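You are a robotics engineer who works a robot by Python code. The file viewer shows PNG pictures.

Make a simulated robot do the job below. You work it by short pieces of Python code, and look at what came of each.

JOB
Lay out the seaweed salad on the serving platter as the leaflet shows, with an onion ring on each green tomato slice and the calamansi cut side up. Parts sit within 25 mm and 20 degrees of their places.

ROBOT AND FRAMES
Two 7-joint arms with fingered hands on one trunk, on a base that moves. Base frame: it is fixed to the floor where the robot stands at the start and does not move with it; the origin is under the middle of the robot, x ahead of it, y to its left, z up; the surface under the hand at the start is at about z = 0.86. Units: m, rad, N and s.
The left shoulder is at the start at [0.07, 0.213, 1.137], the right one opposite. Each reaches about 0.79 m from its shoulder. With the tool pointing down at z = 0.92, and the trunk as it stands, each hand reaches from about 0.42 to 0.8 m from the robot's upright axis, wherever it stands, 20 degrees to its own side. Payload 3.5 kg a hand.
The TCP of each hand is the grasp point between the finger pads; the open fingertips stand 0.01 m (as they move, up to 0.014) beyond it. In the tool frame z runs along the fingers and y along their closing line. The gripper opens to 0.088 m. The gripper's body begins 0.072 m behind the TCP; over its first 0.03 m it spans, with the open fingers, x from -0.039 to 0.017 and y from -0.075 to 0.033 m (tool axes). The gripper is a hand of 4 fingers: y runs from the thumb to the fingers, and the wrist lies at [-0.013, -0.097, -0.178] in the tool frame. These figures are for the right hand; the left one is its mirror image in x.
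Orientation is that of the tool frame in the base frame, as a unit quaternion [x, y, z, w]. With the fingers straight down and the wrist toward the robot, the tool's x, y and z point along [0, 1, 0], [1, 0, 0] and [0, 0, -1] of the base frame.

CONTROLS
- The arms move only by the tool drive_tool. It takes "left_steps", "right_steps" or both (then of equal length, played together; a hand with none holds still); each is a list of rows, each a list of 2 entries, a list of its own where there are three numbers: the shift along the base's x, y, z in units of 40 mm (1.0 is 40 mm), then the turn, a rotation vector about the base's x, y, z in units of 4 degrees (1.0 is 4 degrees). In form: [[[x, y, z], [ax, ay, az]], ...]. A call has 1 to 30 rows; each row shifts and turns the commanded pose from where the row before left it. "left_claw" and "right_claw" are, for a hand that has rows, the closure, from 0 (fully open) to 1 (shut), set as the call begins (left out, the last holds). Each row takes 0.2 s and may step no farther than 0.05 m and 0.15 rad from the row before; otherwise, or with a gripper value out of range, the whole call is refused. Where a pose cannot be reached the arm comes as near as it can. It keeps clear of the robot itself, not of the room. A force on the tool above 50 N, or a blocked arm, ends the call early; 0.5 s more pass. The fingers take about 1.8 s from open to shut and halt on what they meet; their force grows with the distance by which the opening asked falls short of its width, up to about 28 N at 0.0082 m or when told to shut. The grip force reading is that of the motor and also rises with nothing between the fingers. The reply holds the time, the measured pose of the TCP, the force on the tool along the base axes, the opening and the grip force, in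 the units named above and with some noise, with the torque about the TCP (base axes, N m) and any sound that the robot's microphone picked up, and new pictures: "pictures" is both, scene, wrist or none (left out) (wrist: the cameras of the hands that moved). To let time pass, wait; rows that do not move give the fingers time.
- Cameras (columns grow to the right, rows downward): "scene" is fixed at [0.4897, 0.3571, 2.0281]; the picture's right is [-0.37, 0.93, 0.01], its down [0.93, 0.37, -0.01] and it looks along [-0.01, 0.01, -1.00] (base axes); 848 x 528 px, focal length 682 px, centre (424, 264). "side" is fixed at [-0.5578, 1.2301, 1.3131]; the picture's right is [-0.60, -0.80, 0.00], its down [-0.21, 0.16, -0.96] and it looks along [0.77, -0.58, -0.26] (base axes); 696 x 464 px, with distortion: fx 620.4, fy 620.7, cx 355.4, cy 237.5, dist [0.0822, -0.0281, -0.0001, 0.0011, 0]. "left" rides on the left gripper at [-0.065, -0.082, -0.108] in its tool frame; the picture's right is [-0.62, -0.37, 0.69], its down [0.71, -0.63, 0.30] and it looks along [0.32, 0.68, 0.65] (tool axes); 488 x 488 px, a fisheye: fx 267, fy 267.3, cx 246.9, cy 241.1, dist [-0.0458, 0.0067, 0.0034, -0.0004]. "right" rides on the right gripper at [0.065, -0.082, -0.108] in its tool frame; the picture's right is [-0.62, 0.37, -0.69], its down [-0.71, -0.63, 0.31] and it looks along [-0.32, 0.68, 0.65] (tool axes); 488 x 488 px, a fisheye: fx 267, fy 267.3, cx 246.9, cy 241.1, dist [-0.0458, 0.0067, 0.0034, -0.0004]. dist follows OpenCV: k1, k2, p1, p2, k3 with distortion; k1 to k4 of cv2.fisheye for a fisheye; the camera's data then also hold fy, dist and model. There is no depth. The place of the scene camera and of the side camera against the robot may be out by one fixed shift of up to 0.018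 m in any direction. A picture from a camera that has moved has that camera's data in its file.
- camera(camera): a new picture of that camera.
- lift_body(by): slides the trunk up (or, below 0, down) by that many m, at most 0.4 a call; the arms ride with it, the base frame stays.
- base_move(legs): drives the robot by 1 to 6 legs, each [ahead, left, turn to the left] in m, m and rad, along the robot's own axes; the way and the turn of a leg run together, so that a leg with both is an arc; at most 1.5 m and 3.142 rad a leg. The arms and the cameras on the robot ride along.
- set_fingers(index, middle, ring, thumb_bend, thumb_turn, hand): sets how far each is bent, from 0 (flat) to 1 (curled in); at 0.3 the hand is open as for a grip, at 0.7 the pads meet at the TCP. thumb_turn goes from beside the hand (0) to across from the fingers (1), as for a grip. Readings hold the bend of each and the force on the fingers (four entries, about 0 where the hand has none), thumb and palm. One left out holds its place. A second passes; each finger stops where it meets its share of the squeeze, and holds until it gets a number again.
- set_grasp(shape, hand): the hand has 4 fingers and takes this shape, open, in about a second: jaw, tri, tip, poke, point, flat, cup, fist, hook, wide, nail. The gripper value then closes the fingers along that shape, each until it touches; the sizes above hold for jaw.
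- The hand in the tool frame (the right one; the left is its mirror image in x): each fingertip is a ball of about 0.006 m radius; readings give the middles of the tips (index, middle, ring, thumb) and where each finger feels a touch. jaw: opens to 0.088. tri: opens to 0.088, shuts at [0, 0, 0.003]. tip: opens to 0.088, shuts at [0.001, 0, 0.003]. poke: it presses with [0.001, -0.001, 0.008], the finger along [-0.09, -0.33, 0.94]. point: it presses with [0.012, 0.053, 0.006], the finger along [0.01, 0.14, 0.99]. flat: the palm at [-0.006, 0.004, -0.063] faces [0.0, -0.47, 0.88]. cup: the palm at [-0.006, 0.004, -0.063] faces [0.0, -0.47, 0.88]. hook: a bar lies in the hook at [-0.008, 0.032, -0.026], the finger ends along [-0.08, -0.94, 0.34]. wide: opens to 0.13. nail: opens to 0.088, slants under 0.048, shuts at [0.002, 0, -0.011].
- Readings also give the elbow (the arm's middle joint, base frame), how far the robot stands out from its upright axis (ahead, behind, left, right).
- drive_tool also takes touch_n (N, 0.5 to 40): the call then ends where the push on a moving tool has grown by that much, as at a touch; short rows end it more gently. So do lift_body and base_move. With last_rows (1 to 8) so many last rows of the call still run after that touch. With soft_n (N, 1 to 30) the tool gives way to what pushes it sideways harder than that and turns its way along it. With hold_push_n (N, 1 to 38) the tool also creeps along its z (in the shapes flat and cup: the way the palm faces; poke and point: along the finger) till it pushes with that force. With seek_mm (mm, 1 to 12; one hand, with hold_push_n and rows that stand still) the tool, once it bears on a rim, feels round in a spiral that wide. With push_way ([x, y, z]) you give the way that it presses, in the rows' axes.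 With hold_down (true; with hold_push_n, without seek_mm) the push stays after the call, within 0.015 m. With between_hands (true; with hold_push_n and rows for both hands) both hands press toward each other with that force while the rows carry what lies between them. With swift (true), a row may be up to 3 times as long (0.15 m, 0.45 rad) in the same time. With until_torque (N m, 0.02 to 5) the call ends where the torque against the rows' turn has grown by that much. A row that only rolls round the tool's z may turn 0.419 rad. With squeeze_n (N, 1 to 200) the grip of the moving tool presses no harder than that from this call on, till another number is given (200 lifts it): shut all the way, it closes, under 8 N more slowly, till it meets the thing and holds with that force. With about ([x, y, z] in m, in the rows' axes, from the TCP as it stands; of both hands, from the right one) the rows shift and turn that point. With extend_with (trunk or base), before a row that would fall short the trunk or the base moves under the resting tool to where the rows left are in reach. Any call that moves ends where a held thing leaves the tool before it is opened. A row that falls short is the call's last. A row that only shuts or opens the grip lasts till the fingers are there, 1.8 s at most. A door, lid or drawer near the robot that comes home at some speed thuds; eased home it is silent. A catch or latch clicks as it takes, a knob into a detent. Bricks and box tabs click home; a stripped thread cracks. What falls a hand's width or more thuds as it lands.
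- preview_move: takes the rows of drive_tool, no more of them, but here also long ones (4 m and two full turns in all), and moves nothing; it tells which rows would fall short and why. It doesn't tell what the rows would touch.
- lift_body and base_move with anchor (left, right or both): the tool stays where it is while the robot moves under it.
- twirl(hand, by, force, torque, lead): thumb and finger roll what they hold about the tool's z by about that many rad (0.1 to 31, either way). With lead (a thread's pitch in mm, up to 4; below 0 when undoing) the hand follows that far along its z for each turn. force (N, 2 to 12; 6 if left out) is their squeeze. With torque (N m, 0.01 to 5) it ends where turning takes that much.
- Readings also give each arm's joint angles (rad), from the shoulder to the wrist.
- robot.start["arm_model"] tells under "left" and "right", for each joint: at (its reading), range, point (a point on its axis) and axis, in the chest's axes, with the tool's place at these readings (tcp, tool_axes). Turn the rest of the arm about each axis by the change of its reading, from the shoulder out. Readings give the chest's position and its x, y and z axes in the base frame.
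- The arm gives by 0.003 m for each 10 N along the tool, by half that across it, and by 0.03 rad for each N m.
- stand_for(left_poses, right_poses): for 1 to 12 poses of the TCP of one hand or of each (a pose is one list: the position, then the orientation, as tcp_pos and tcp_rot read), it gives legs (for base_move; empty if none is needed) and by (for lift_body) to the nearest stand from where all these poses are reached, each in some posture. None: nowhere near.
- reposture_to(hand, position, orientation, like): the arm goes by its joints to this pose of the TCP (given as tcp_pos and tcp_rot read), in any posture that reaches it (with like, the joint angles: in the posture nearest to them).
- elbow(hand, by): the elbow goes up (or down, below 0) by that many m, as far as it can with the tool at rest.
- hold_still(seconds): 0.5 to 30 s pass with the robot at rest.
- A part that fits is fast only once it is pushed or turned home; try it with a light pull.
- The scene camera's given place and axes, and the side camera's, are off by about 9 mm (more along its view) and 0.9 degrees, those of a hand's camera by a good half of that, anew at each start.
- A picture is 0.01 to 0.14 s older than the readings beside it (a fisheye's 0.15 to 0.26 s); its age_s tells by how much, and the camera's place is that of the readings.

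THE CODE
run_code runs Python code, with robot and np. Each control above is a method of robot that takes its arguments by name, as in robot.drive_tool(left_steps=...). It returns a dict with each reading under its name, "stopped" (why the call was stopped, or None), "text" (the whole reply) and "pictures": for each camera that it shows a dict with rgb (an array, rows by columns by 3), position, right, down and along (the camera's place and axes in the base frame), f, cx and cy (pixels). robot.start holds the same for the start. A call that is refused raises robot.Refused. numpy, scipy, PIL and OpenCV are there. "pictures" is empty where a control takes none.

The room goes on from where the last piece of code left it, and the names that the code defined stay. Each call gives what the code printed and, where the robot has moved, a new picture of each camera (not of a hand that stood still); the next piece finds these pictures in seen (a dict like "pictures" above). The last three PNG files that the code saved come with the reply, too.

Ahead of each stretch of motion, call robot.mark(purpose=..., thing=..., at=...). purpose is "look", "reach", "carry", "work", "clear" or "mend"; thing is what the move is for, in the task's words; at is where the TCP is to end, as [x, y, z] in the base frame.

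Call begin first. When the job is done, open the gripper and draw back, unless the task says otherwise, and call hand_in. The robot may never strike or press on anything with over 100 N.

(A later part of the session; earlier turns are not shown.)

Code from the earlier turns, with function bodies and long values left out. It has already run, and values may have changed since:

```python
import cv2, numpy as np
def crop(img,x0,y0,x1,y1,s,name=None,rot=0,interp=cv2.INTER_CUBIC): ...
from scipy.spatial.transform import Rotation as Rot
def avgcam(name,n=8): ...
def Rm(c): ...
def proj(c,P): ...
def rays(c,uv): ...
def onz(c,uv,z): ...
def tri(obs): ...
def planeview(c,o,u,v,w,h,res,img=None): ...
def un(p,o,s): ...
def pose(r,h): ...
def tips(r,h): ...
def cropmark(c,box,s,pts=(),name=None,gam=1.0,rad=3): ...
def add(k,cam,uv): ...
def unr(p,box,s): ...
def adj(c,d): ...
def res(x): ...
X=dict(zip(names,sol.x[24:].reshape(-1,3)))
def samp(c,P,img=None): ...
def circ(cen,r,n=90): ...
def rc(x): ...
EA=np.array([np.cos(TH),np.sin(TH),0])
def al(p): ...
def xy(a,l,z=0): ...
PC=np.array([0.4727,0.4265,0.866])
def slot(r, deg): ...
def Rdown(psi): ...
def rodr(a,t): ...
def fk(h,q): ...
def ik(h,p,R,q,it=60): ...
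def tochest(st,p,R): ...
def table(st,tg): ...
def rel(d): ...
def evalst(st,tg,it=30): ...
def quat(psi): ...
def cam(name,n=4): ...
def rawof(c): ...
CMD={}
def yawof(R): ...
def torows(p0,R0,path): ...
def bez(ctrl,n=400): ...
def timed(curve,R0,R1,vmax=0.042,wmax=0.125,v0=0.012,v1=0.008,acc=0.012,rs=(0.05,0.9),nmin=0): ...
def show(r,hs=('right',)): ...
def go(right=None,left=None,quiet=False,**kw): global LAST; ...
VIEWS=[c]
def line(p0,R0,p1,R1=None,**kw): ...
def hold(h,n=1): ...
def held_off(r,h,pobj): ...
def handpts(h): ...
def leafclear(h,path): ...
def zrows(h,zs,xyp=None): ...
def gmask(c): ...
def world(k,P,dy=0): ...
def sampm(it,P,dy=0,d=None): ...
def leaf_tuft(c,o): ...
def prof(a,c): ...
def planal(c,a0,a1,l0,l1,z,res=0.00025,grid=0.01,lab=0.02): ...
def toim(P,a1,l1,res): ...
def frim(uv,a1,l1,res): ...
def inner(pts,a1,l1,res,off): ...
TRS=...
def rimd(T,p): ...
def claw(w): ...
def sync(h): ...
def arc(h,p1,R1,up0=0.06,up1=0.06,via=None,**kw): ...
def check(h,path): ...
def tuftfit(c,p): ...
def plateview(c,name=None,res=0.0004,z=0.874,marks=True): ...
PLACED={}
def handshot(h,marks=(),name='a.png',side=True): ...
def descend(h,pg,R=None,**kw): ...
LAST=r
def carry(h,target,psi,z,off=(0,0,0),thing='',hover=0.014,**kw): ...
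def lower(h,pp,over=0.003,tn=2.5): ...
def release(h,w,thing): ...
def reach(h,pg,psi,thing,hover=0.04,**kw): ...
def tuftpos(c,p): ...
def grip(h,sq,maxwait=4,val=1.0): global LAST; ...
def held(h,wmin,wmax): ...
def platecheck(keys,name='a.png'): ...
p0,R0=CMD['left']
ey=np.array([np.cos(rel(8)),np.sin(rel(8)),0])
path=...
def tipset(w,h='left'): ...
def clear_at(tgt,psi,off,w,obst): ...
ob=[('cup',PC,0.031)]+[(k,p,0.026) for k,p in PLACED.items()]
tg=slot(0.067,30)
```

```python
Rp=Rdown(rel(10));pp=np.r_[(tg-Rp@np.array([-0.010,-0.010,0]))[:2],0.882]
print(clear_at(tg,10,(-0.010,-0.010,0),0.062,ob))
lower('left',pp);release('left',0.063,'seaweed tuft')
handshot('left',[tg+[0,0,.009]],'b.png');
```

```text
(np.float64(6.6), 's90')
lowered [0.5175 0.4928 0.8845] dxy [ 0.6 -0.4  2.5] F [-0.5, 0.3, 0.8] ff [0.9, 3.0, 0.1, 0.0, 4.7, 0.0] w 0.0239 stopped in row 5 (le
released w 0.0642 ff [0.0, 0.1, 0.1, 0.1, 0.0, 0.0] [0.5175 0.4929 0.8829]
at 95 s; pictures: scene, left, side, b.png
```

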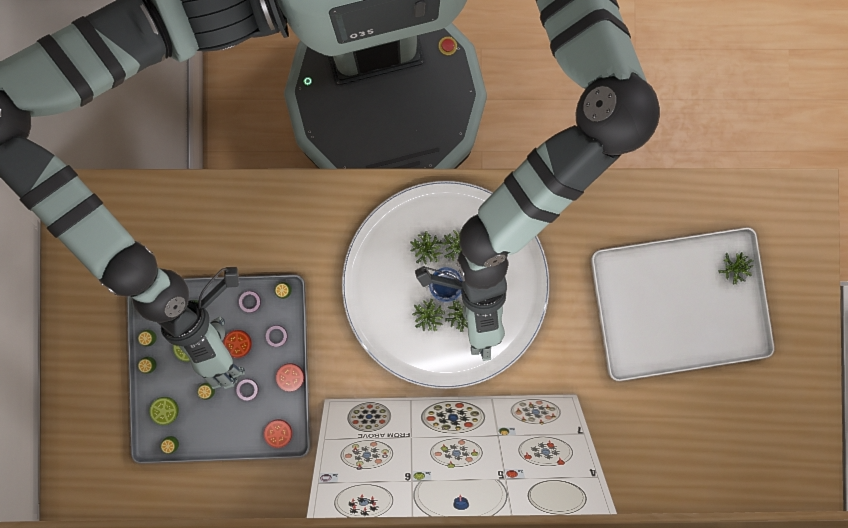

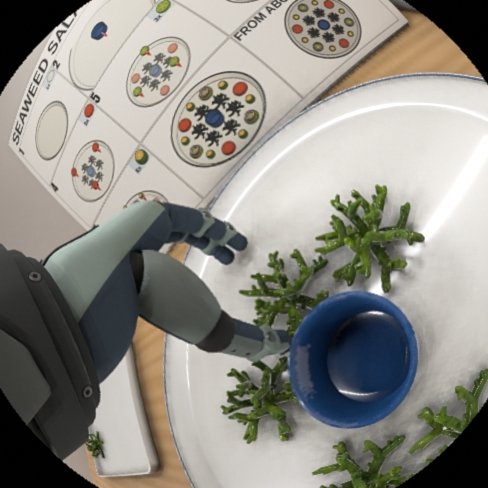

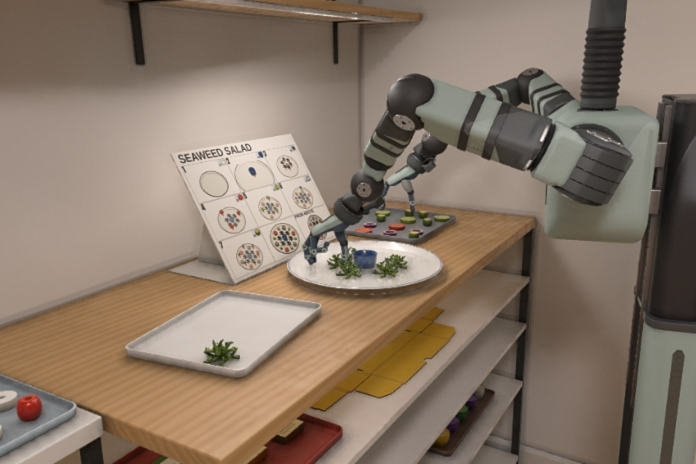

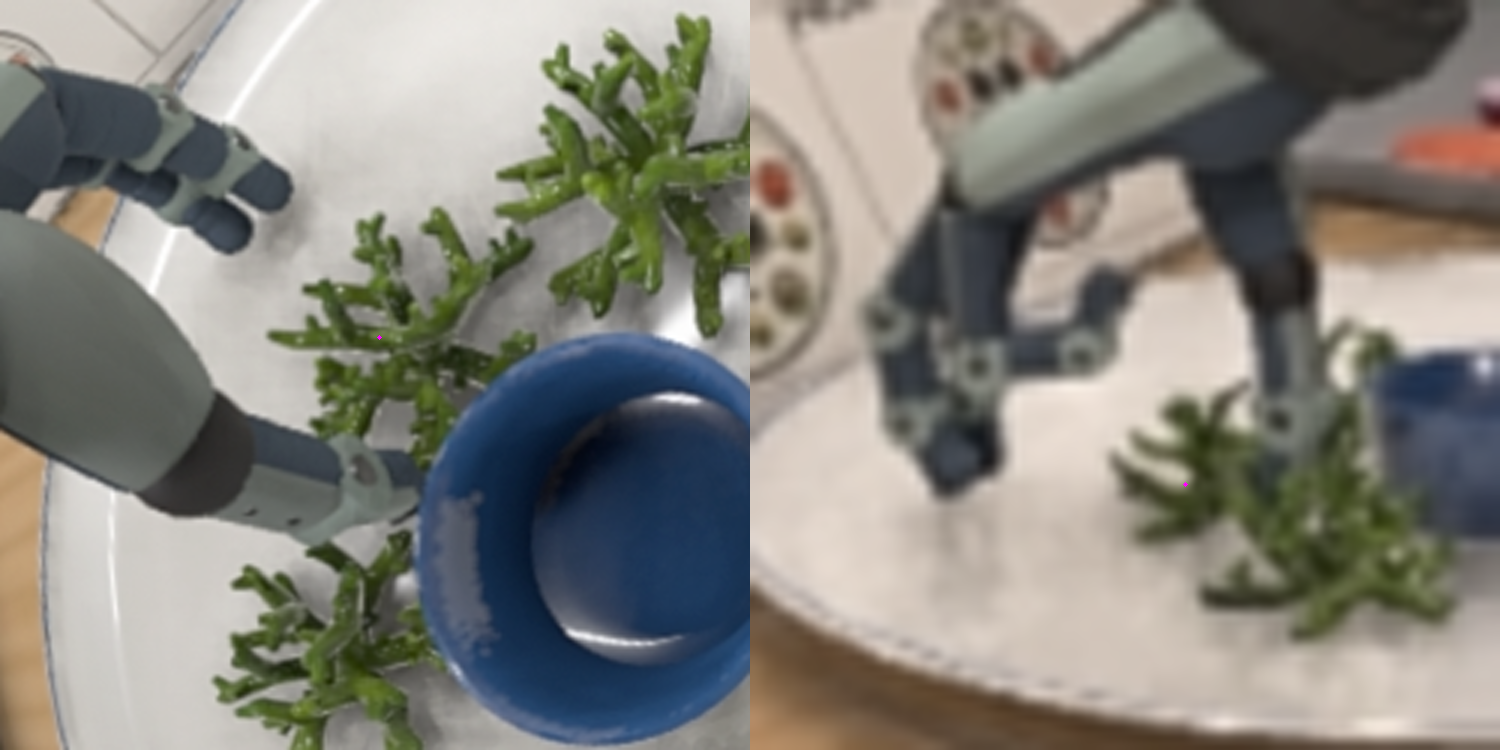

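```python
sync('left');p0,R0=CMD['left']
pg=np.r_[X['S5c'][:2]+[-0.001,-0.001],0.8745];hv=pg+[0,0,0.045]
s=p0-0.003*R0[:,1]+0.002*R0[:,0]
path=timed(bez([p0,s+[0,0,0.012],s+[0,0,0.06],s+[0,0,0.11],xy(0.6,0.45,0.985),hv+[0,-.03,0.06],hv+[0,0,0.04],hv]),R0,Rdown(rel(10)),vmax=0.04,v0=0.005,acc=0.008,v1=0.006,rs=(0.15,0.88))
check('left',path)
robot.mark(purpose='reach',thing='seaweed tuft',at=pg.round(3).tolist())
r=go(left=path)
PLACED['s30']=slot(0.058,25)
cs=platecheck((30,90,150,210,330),'a.png')
handshot('left',[X['S5c']],'b.png',side=False)
cs=cam('side');cropmark(cs,np.array([310,225,430,295]),10,[],'c.png');
```

```text
rows 18 leaf 0.073 every row is in reach
  err mm [ 0.3 -0.2  0.7] deg [-0.11 -0.2   0.06]
L t 99.2 p [0.2681 0.8684 0.9202] al [0.576 0.703] yaw 10.1 tilt 0.2 F [0.2, -0.2, 0.7] w 0.0642 gf 0.0 ff [0.0, 0.0, 0.1, 0.1, 0.0, 0.0] stop None
   tips [[-0.0064, 0.037, 0.0039], [0.007, 0.0378, 0.0035], [0.0218, -0.0061, -0.046], [-0.0004, -0.0386, 0.0029]] elbow [0.24 0.59] 1.2162 q [2.145, 0.958, 0.515, 1.213, 0.45, -0.316, -1.166]
tuft 30 [-6.4 -6.9]
tuft 90 [-0.5 -2.5]
tuft 150 [ -8.6 -12.1]
tuft 210 [-4.6  1.3]
tuft 330 [-6.9  2.9]
at 99 s; pictures: scene, left, side, a.png, b.png, c.png
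```

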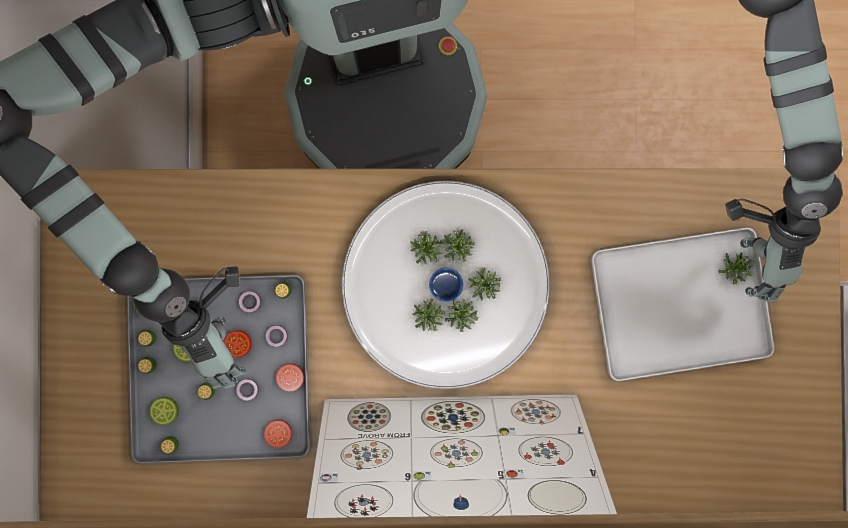

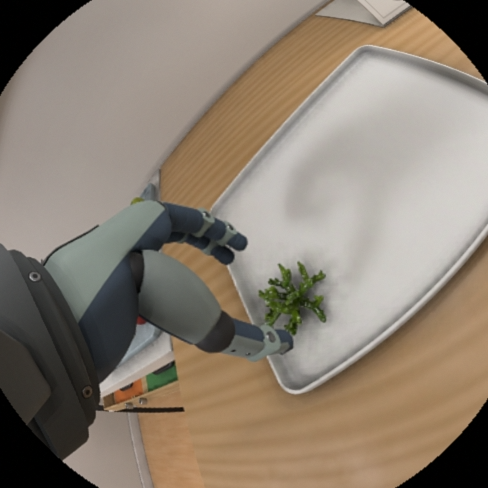

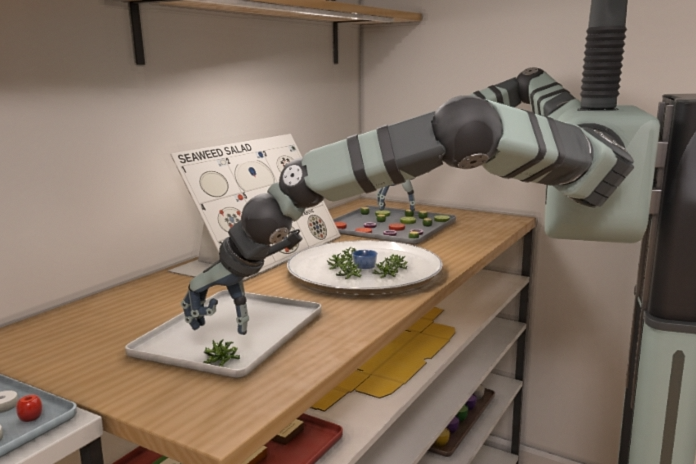

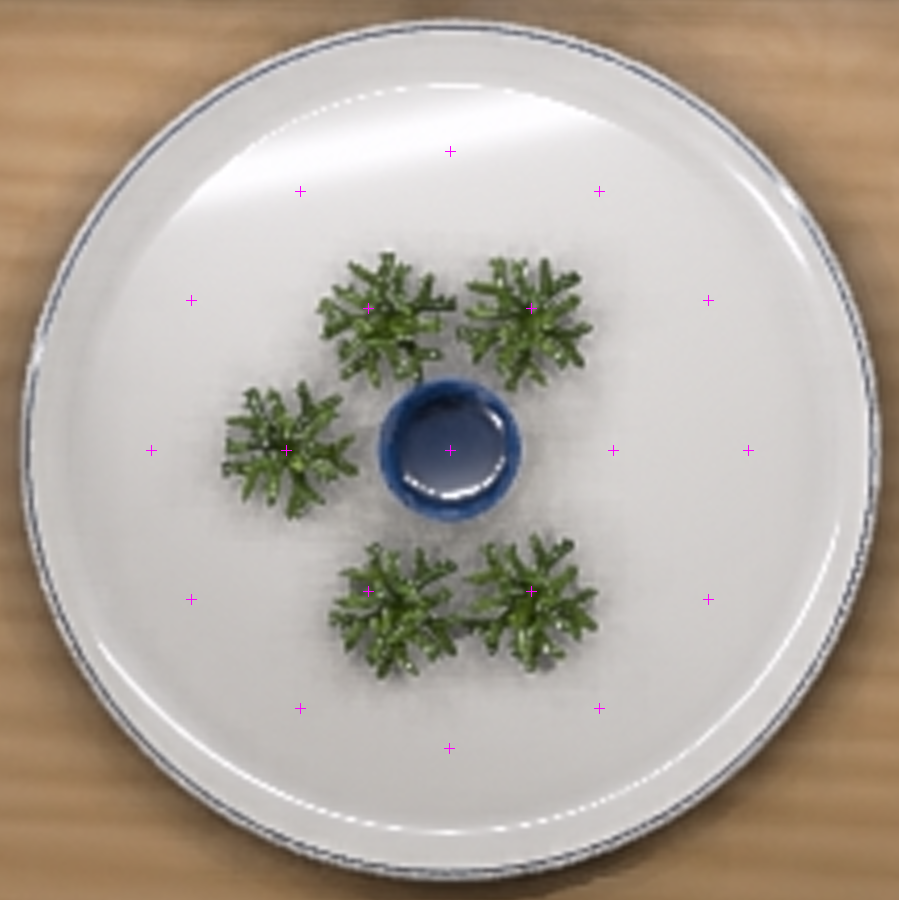

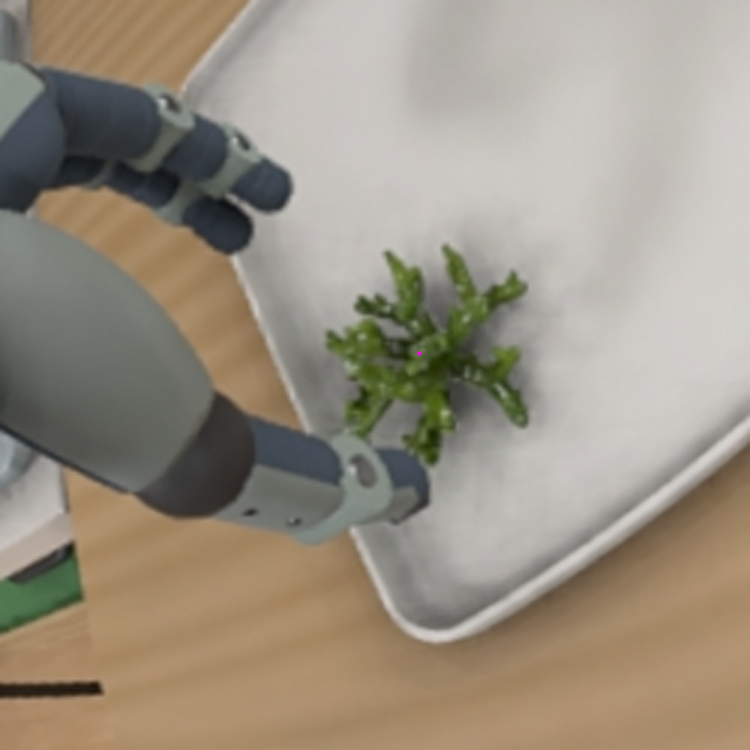

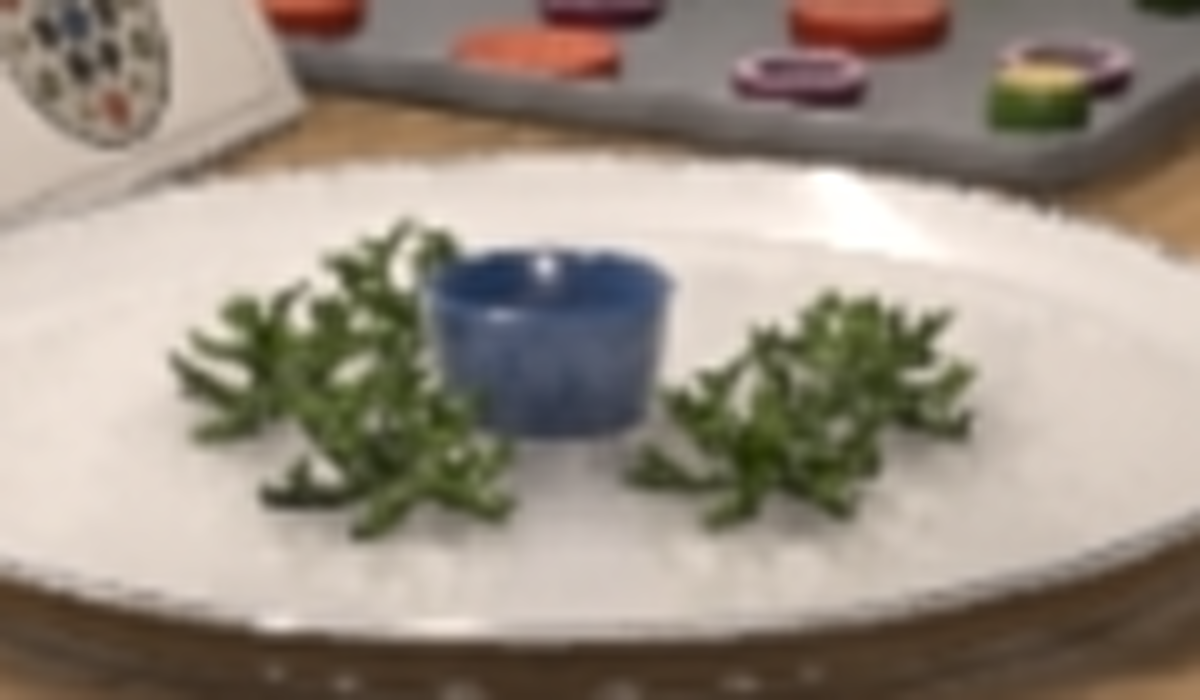

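```python
descend('left',pg)
grip('left',3.5)
handshot('left',[X['S5c']],'b.png')
assert held('left',0.015,0.056)
tg=slot(0.067,270)-0.002*EA
ob=[('cup',PC,0.031)]+[(k,p,0.026) for k,p in PLACED.items()]
print([(psi,)+clear_at(tg,psi,(-0.002,-0.004,0),0.062,ob) for psi in range(-50,1,10)])
pp=carry('left',tg,-24,0.8785,(-0.002,-0.004,0),'seaweed tuft',v0=0.004,up1=0.085)
c=handshot('left',[pose(LAST,'left')[0]+[0,0,-0.002]])
```

```text
err mm [-0.9  0.7  0.4] deg [-0.11 -0.2   0.06]
L t 100.5 p [0.2669 0.8693 0.8749] al [0.576 0.704] yaw 10.1 tilt 0.2 F [-0.2, 0.3, -0.8] w 0.064 gf 0.2 ff [0.0, 0.1, 0.0, 0.0, 0.0, 0.0] stop None
   tips [[-0.0064, 0.037, 0.0039], [0.007, 0.0378, 0.0035], [0.0218, -0.0061, -0.046], [-0.0004, -0.0386, 0.0029]] elbow [0.24 0.59] 1.1958 q [2.007, 0.955, 0.527, 1.183, 0.339, -0.281, -1.147]
L t 102.5 p [0.2684 0.8702 0.8759] al [0.577 0.704] yaw 10.1 tilt 0.4 F [0.3, -0.5, 1.5] w 0.0371 gf 3.7 ff [1.0, 1.1, 0.0, 0.0, 2.6, 0.1] stop None
   tips [[-0.0074, 0.024, 0.0028], [0.0077, 0.0221, 0.0026], [0.0211, -0.0062, -0.0495], [0.0001, -0.0264, 0.0016]] elbow [0.24 0.59] 1.1958 q [2.009, 0.955, 0.527, 1.183, 0.339, -0.281, -1.147]
   waits 1 touch [[-0.0055, 0.0218, 0.0071], [0.0074, 0.0196, 0.0002], None, [-0.0026, -0.0268, -0.0148]]
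[(-50, np.float64(8.5), 's210'), (-40, np.float64(5.4), 's210'), (-30, np.float64(4.0), 's210'), (-20, np.float64(4.5), 's210'), (-10, np.float64(4.8), 's330'), (0, np.float64(-1.8), 's330')]
rows 20 leaf 0.131 every row is in reach
  err mm [-1.1 -2.6 -0.4] deg [-0.08  0.24  0.18]
L t 107.5 p [0.4991 0.363  0.8921] al [0.599 0.148] yaw -23.8 tilt 0.3 F [-0.4, -0.1, -0.2] w 0.0309 gf 2.1 ff [0.6, 3.5, 0.0, 0.0, 3.8, 0.0] stop None
   tips [[-0.0075, 0.0199, 0.0028], [0.0066, 0.0209, 0.0042], [0.0212, -0.0048, -0.0511], [0.0001, -0.0235, 0.0014]] elbow [0.4  0.38] 1.2557 q [2.026, 0.063, 0.951, 1.78, 0.586, 0.23, -0.525]
   touch [[-0.0069, 0.0201, -0.0068], [0.007, 0.018, 0.0037], None, [-0.0034, -0.0257, -0.0144]]
at 108 s; pictures: scene, left, side, b.png, a.png
```

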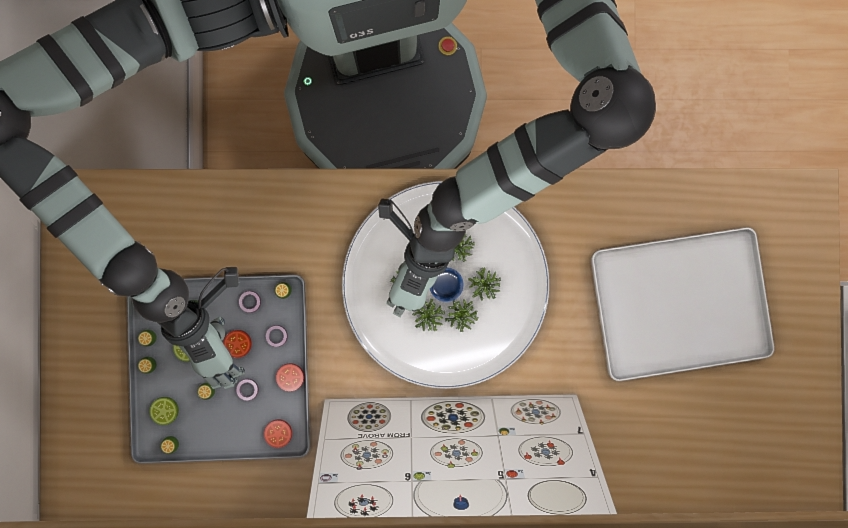

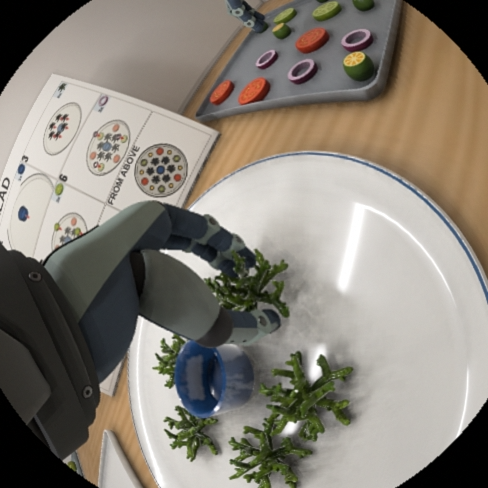

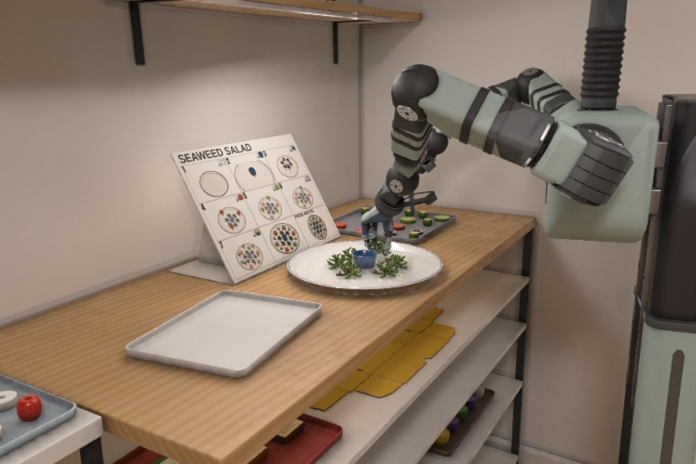

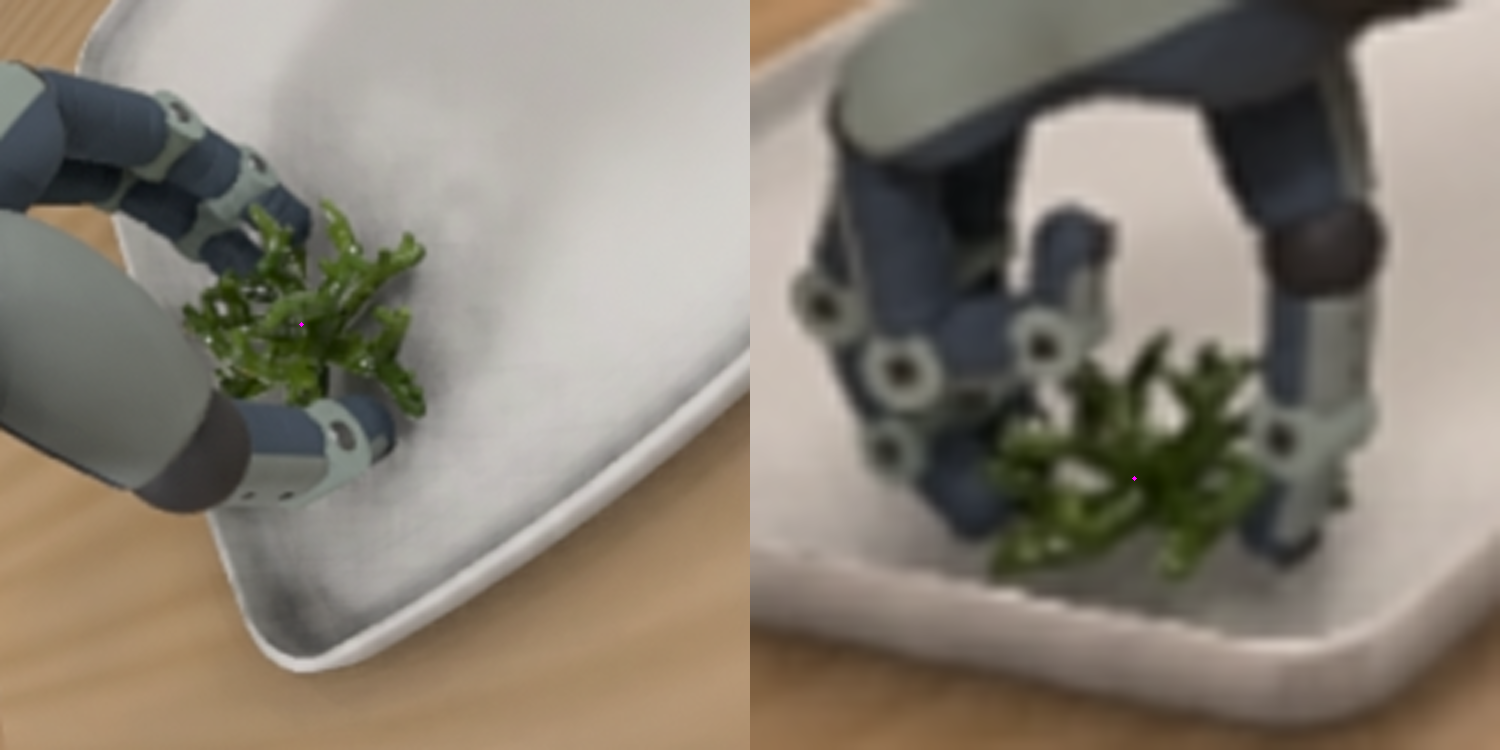

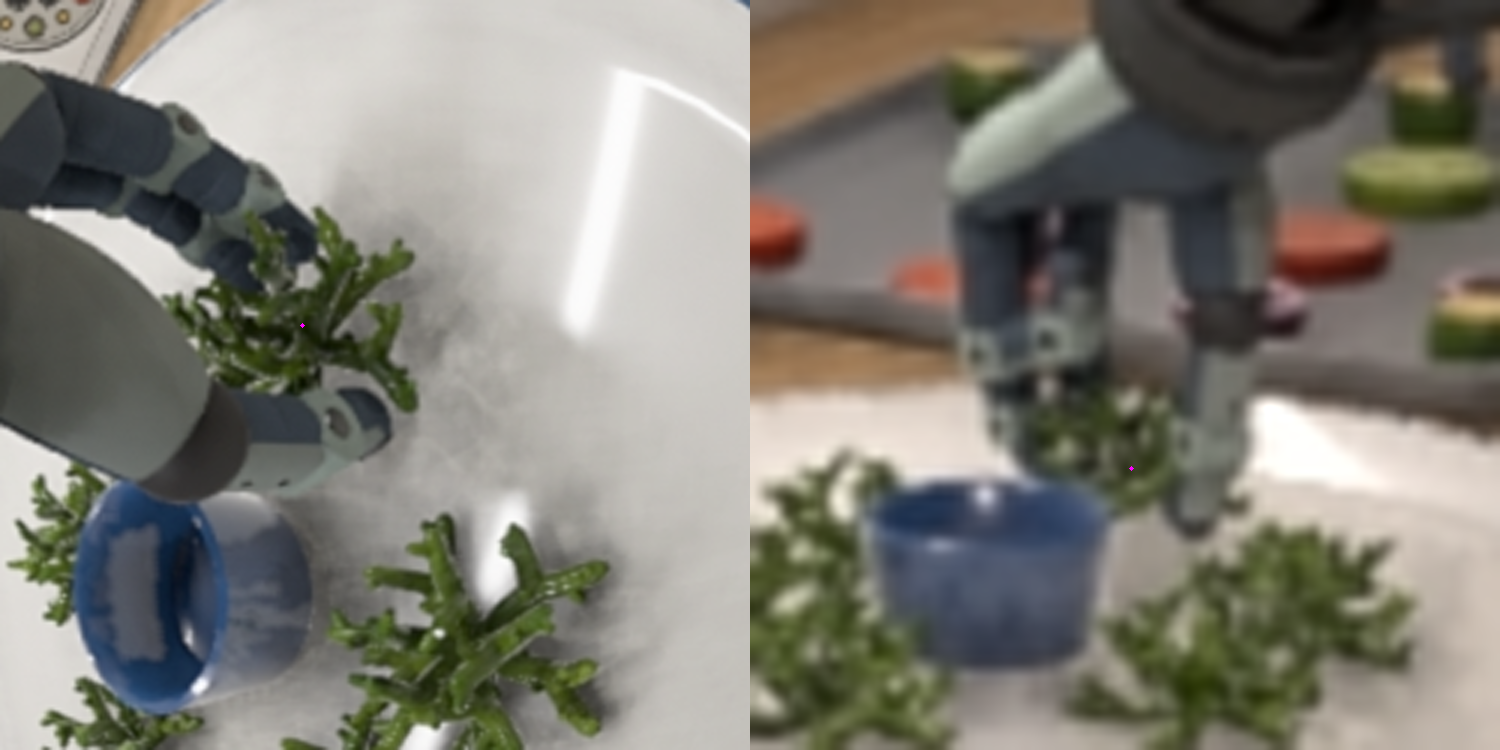

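```python
lower('left',pp);release('left',0.061,'seaweed tuft')
handshot('left',[tg+[0,0,.009]],'b.png')
print(LAST['left_finger forces'])
sync('left');park=xy(0.60,0.62,1.01)
pl=arc('left',park,Rdown(rel(-8)),up0=0.11,up1=0.0,via=[xy(0.59,0.2,1.0),xy(0.59,0.45,1.01)],v0=0.007);check('left',pl)
robot.mark(purpose='clear',thing='seaweed tuft',at=park.round(3).tolist())
go(left=pl)
robot.mark(purpose='reach',thing='red tomato slice',at=[0.691,0.142,0.873])
r=robot.set_grasp(shape='tri',hand='right');LAST=r;show(r,['right'])
cs=platecheck((30,90,150,210,270,330),'a.png')
c=cam('right');VIEWS.append(c)
cropmark(c,np.array([0,100,400,488]),3,np.vstack([circ(X[k],.0228,12) for k in ('R1','R2','R3','G2')]+[circ(np.r_[X[k][:2],.8625],.0228,12) for k in ('R1','R2','R3','G2')]),'c.png',rad=1);
```

```text
lowered [0.5002 0.3683 0.8784] dxy [-0.   2.7 -0.1] F [0.8, 0.1, 1.1] ff [0.2, 4.0, 0.0, 0.0, 4.4, 0.1] w 0.0308 stopped in row 6 (le
released w 0.061 ff [0.0, 0.0, 0.0, 0.0, 0.0, 0.0] [0.5002 0.3683 0.878 ]
[0.0, 0.0, 0.0, 0.0, 0.0, 0.0]
rows 18 leaf 0.128 every row is in reach
  err mm [-0.5 -2.7  0.3] deg [ 0.04 -0.32  0.02]
L t 115.4 p [0.3208 0.798  1.0103] al [0.599 0.618] yaw -8.0 tilt 0.3 F [-0.4, -0.1, 0.0] w 0.0604 gf 0.1 ff [0.1, 0.1, 0.0, 0.0, 0.0, 0.1] stop None
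   tips [[-0.0068, 0.0361, 0.003], [0.0068, 0.0357, 0.0034], [0.0204, -0.0059, -0.047], [0.0003, -0.0373, 0.0019]] elbow [0.24 0.57] 1.2628 q [2.339, 0.871, 0.569, 1.311, 0.588, -0.49, -1.307]
R t 116.3 p [0.6905 0.143  0.9244] al [ 0.693 -0.128] yaw 18.0 tilt 0.3 F [0.0, -0.1, -0.4] w 0.0876 gf 0.2 ff [0.1, 0.0, 0.0, 0.0, 0.1, 0.0] stop None
   tips [[0.0076, 0.0486, 0.0016], [-0.0084, 0.0493, 0.0037], [-0.0212, -0.0054, -0.0431], [-0.0001, -0.0499, 0.0013]] elbow [ 0.4  -0.31] 1.2374 q [2.498, 1.101, 0.412, 1.913, 0.641, 0.11, -0.97]
tuft 30 [-6.3 -7. ]
tuft 90 [-0.6 -2.9]
tuft 150 [ -8.6 -12.6]
tuft 210 [-5.7  1.9]
tuft 270 [0.8 2.8]
tuft 330 [-7.   2.8]
at 116 s; pictures: scene, right, left, side, b.png, a.png, c.png
```

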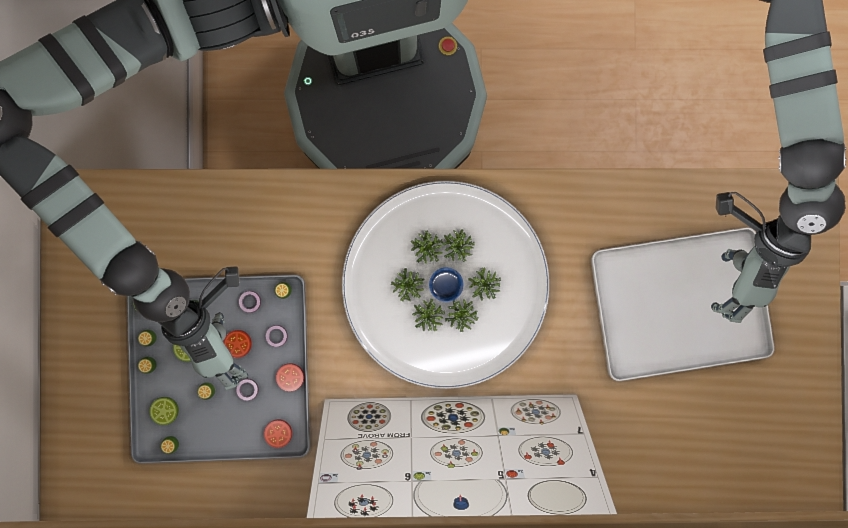

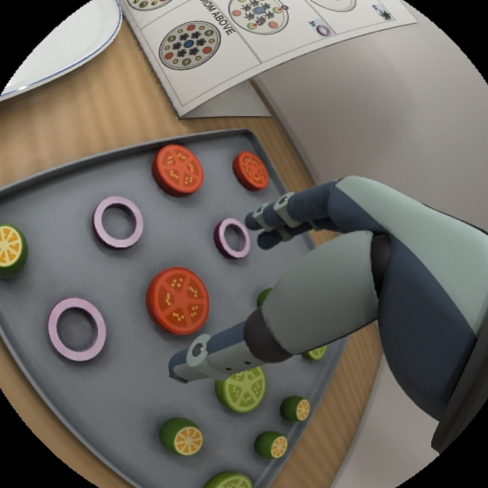

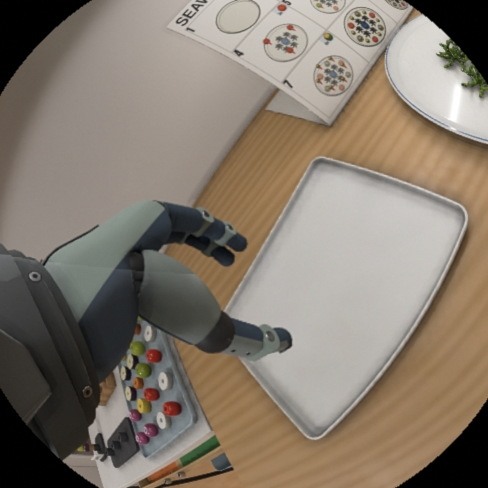

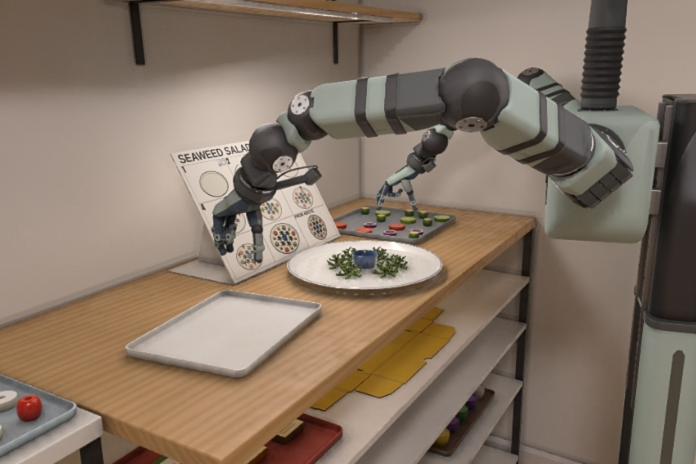

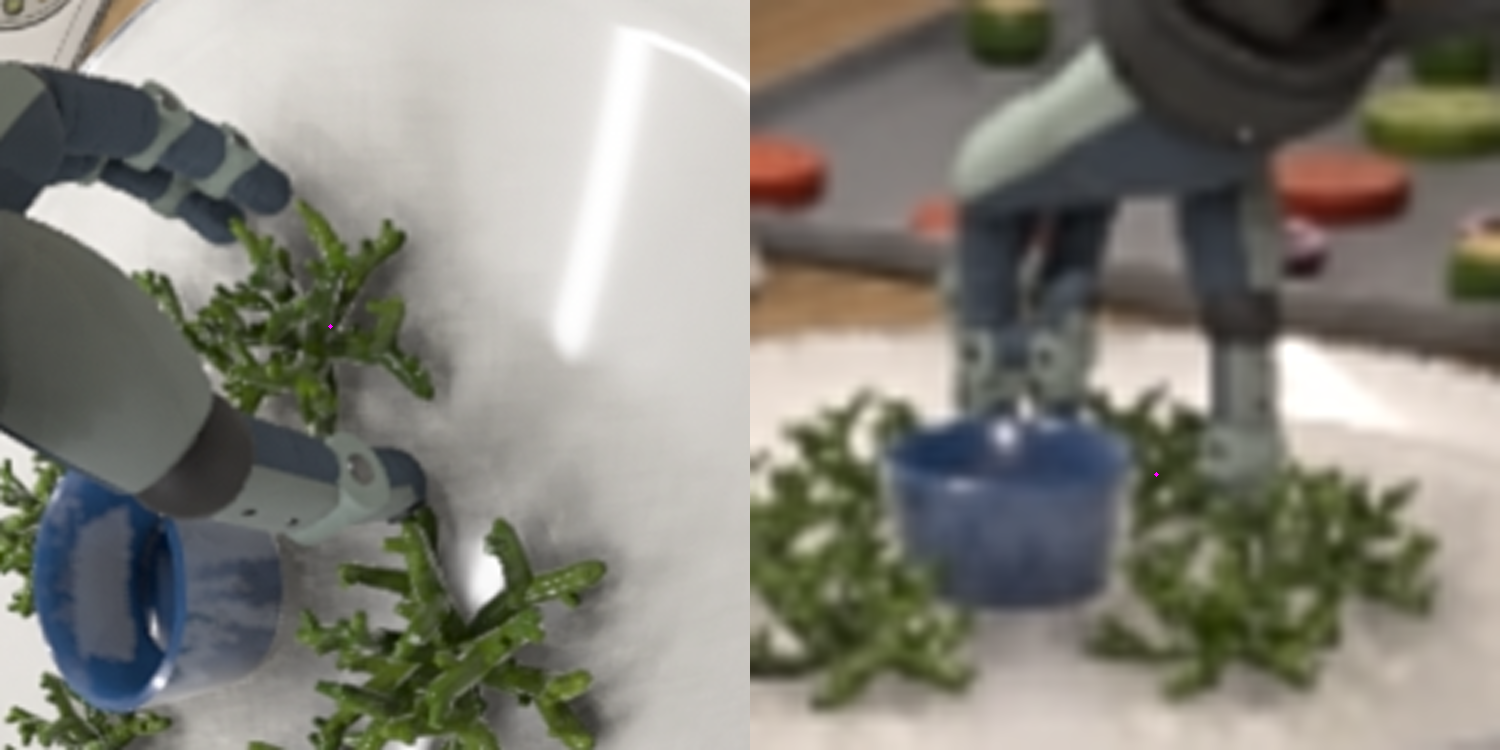

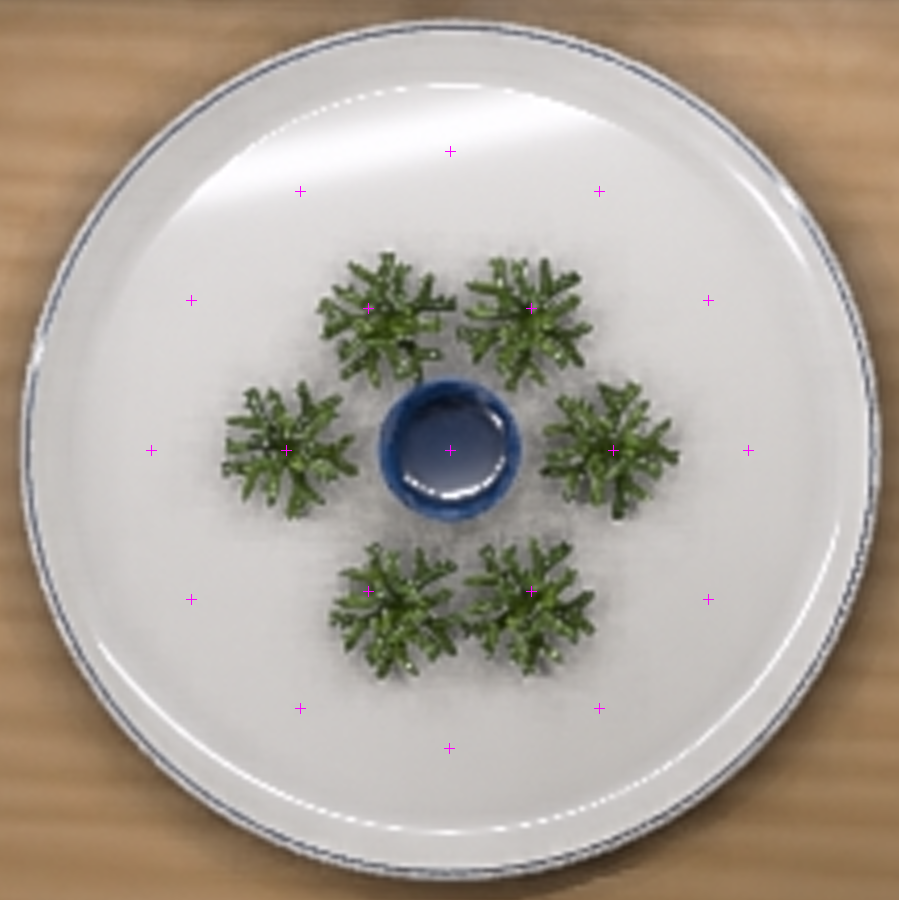

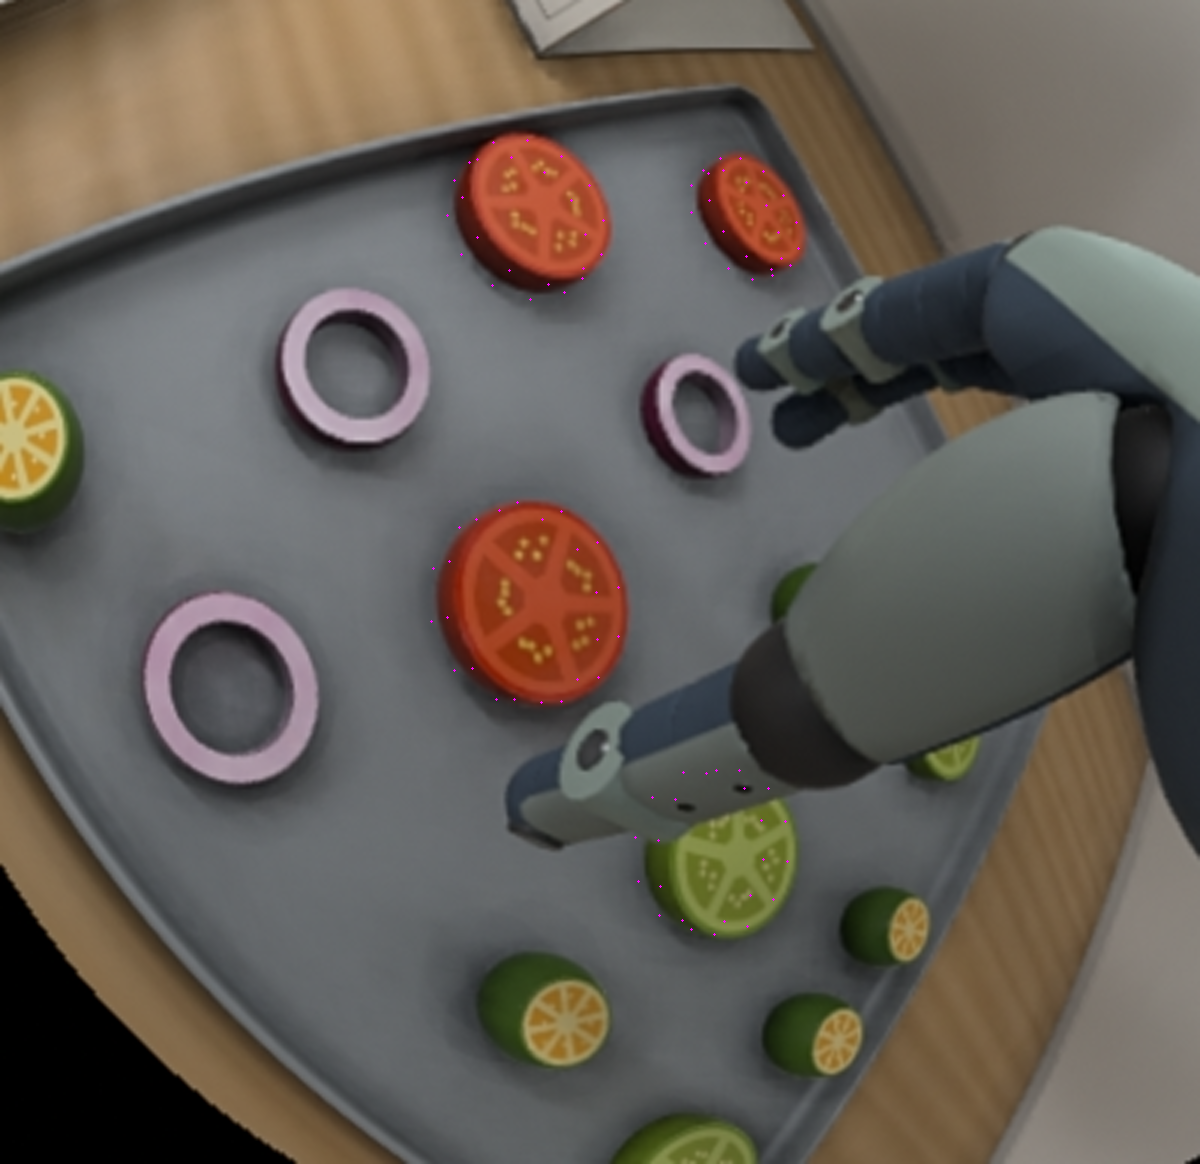

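```python
def touchdown(h,pg,R=None,zmin=0.868,tn=2.0,**kw):
    p=pose(LAST,h)[0];CMD[h][0]=p;R=CMD[h][1] if R is None else R;z=p[2];path=[];R0=CMD[h][1];rv=Rot.from_matrix(R@R0.T).as_rotvec()
    while z>zmin+1e-4:
        z=max(zmin,z-(0.005 if z>zmin+0.011 else 0.002));f=min(1,(p[2]-z)/max(0.5*(p[2]-zmin),1e-3))
        path.append((np.r_[p[:2]+f*(np.asarray(pg)[:2]-p[:2]),z],Rot.from_rotvec(rv*f).as_matrix()@R0))
    r=go(**{h:path},touch_n=tn,quiet=True,**kw);p=pose(r,h)[0]
    print('down',p.round(4),'dxy',((p-pg)[:2]*1000).round(1),'F',r[h+'_contact_force'],'ff',r[h+'_finger forces'],'w',r[h+'_grip_width'],(r['stopped'] or 'no touch')[:20],'tip z',tips(r,h)[:,2].round(4));return r
sync('right');CMD['right'][1]=Rdown(rel(18))
pg=X['R1']+np.array([0.0002,-0.0006,0])
touchdown('right',pg,right_claw=claw(0.056))
handshot('right',[X['R1']],'a.png',side=False)
grip('right',5)
handshot('right',[X['R1']],'b.png');
```

```text
down [0.689  0.1411 0.8738] dxy [-1.8 -0.2] F [1.0, -0.2, 1.0] ff [0.0, 0.2, 0.0, 0.1, 0.0, 0.1] w 0.0564 stopped in row 12 (r tip z [0.8715 0.8706 0.9202 0.8711]
R t 121.5 p [0.6906 0.1411 0.8743] al [ 0.693 -0.13 ] yaw 18.0 tilt 0.1 F [0.3, 0.7, 1.3] w 0.0368 gf 4.8 ff [3.6, 2.0, 0.0, 0.0, 3.7, 0.0] stop None
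   tips [[0.0068, 0.0243, 0.0034], [-0.0074, 0.0231, 0.0026], [-0.0213, -0.0045, -0.0534], [0.0001, -0.0252, 0.0015]] elbow [ 0.41 -0.31] 1.2206 q [2.342, 1.1, 0.389, 1.883, 0.487, 0.183, -1.018]
   waits 0 touch [[0.0088, 0.023, 0.0071], [-0.0057, 0.0186, 0.0025], None, [0.0002, -0.021, 0.003]]
at 122 s; pictures: scene, right, side, a.png, b.png
```

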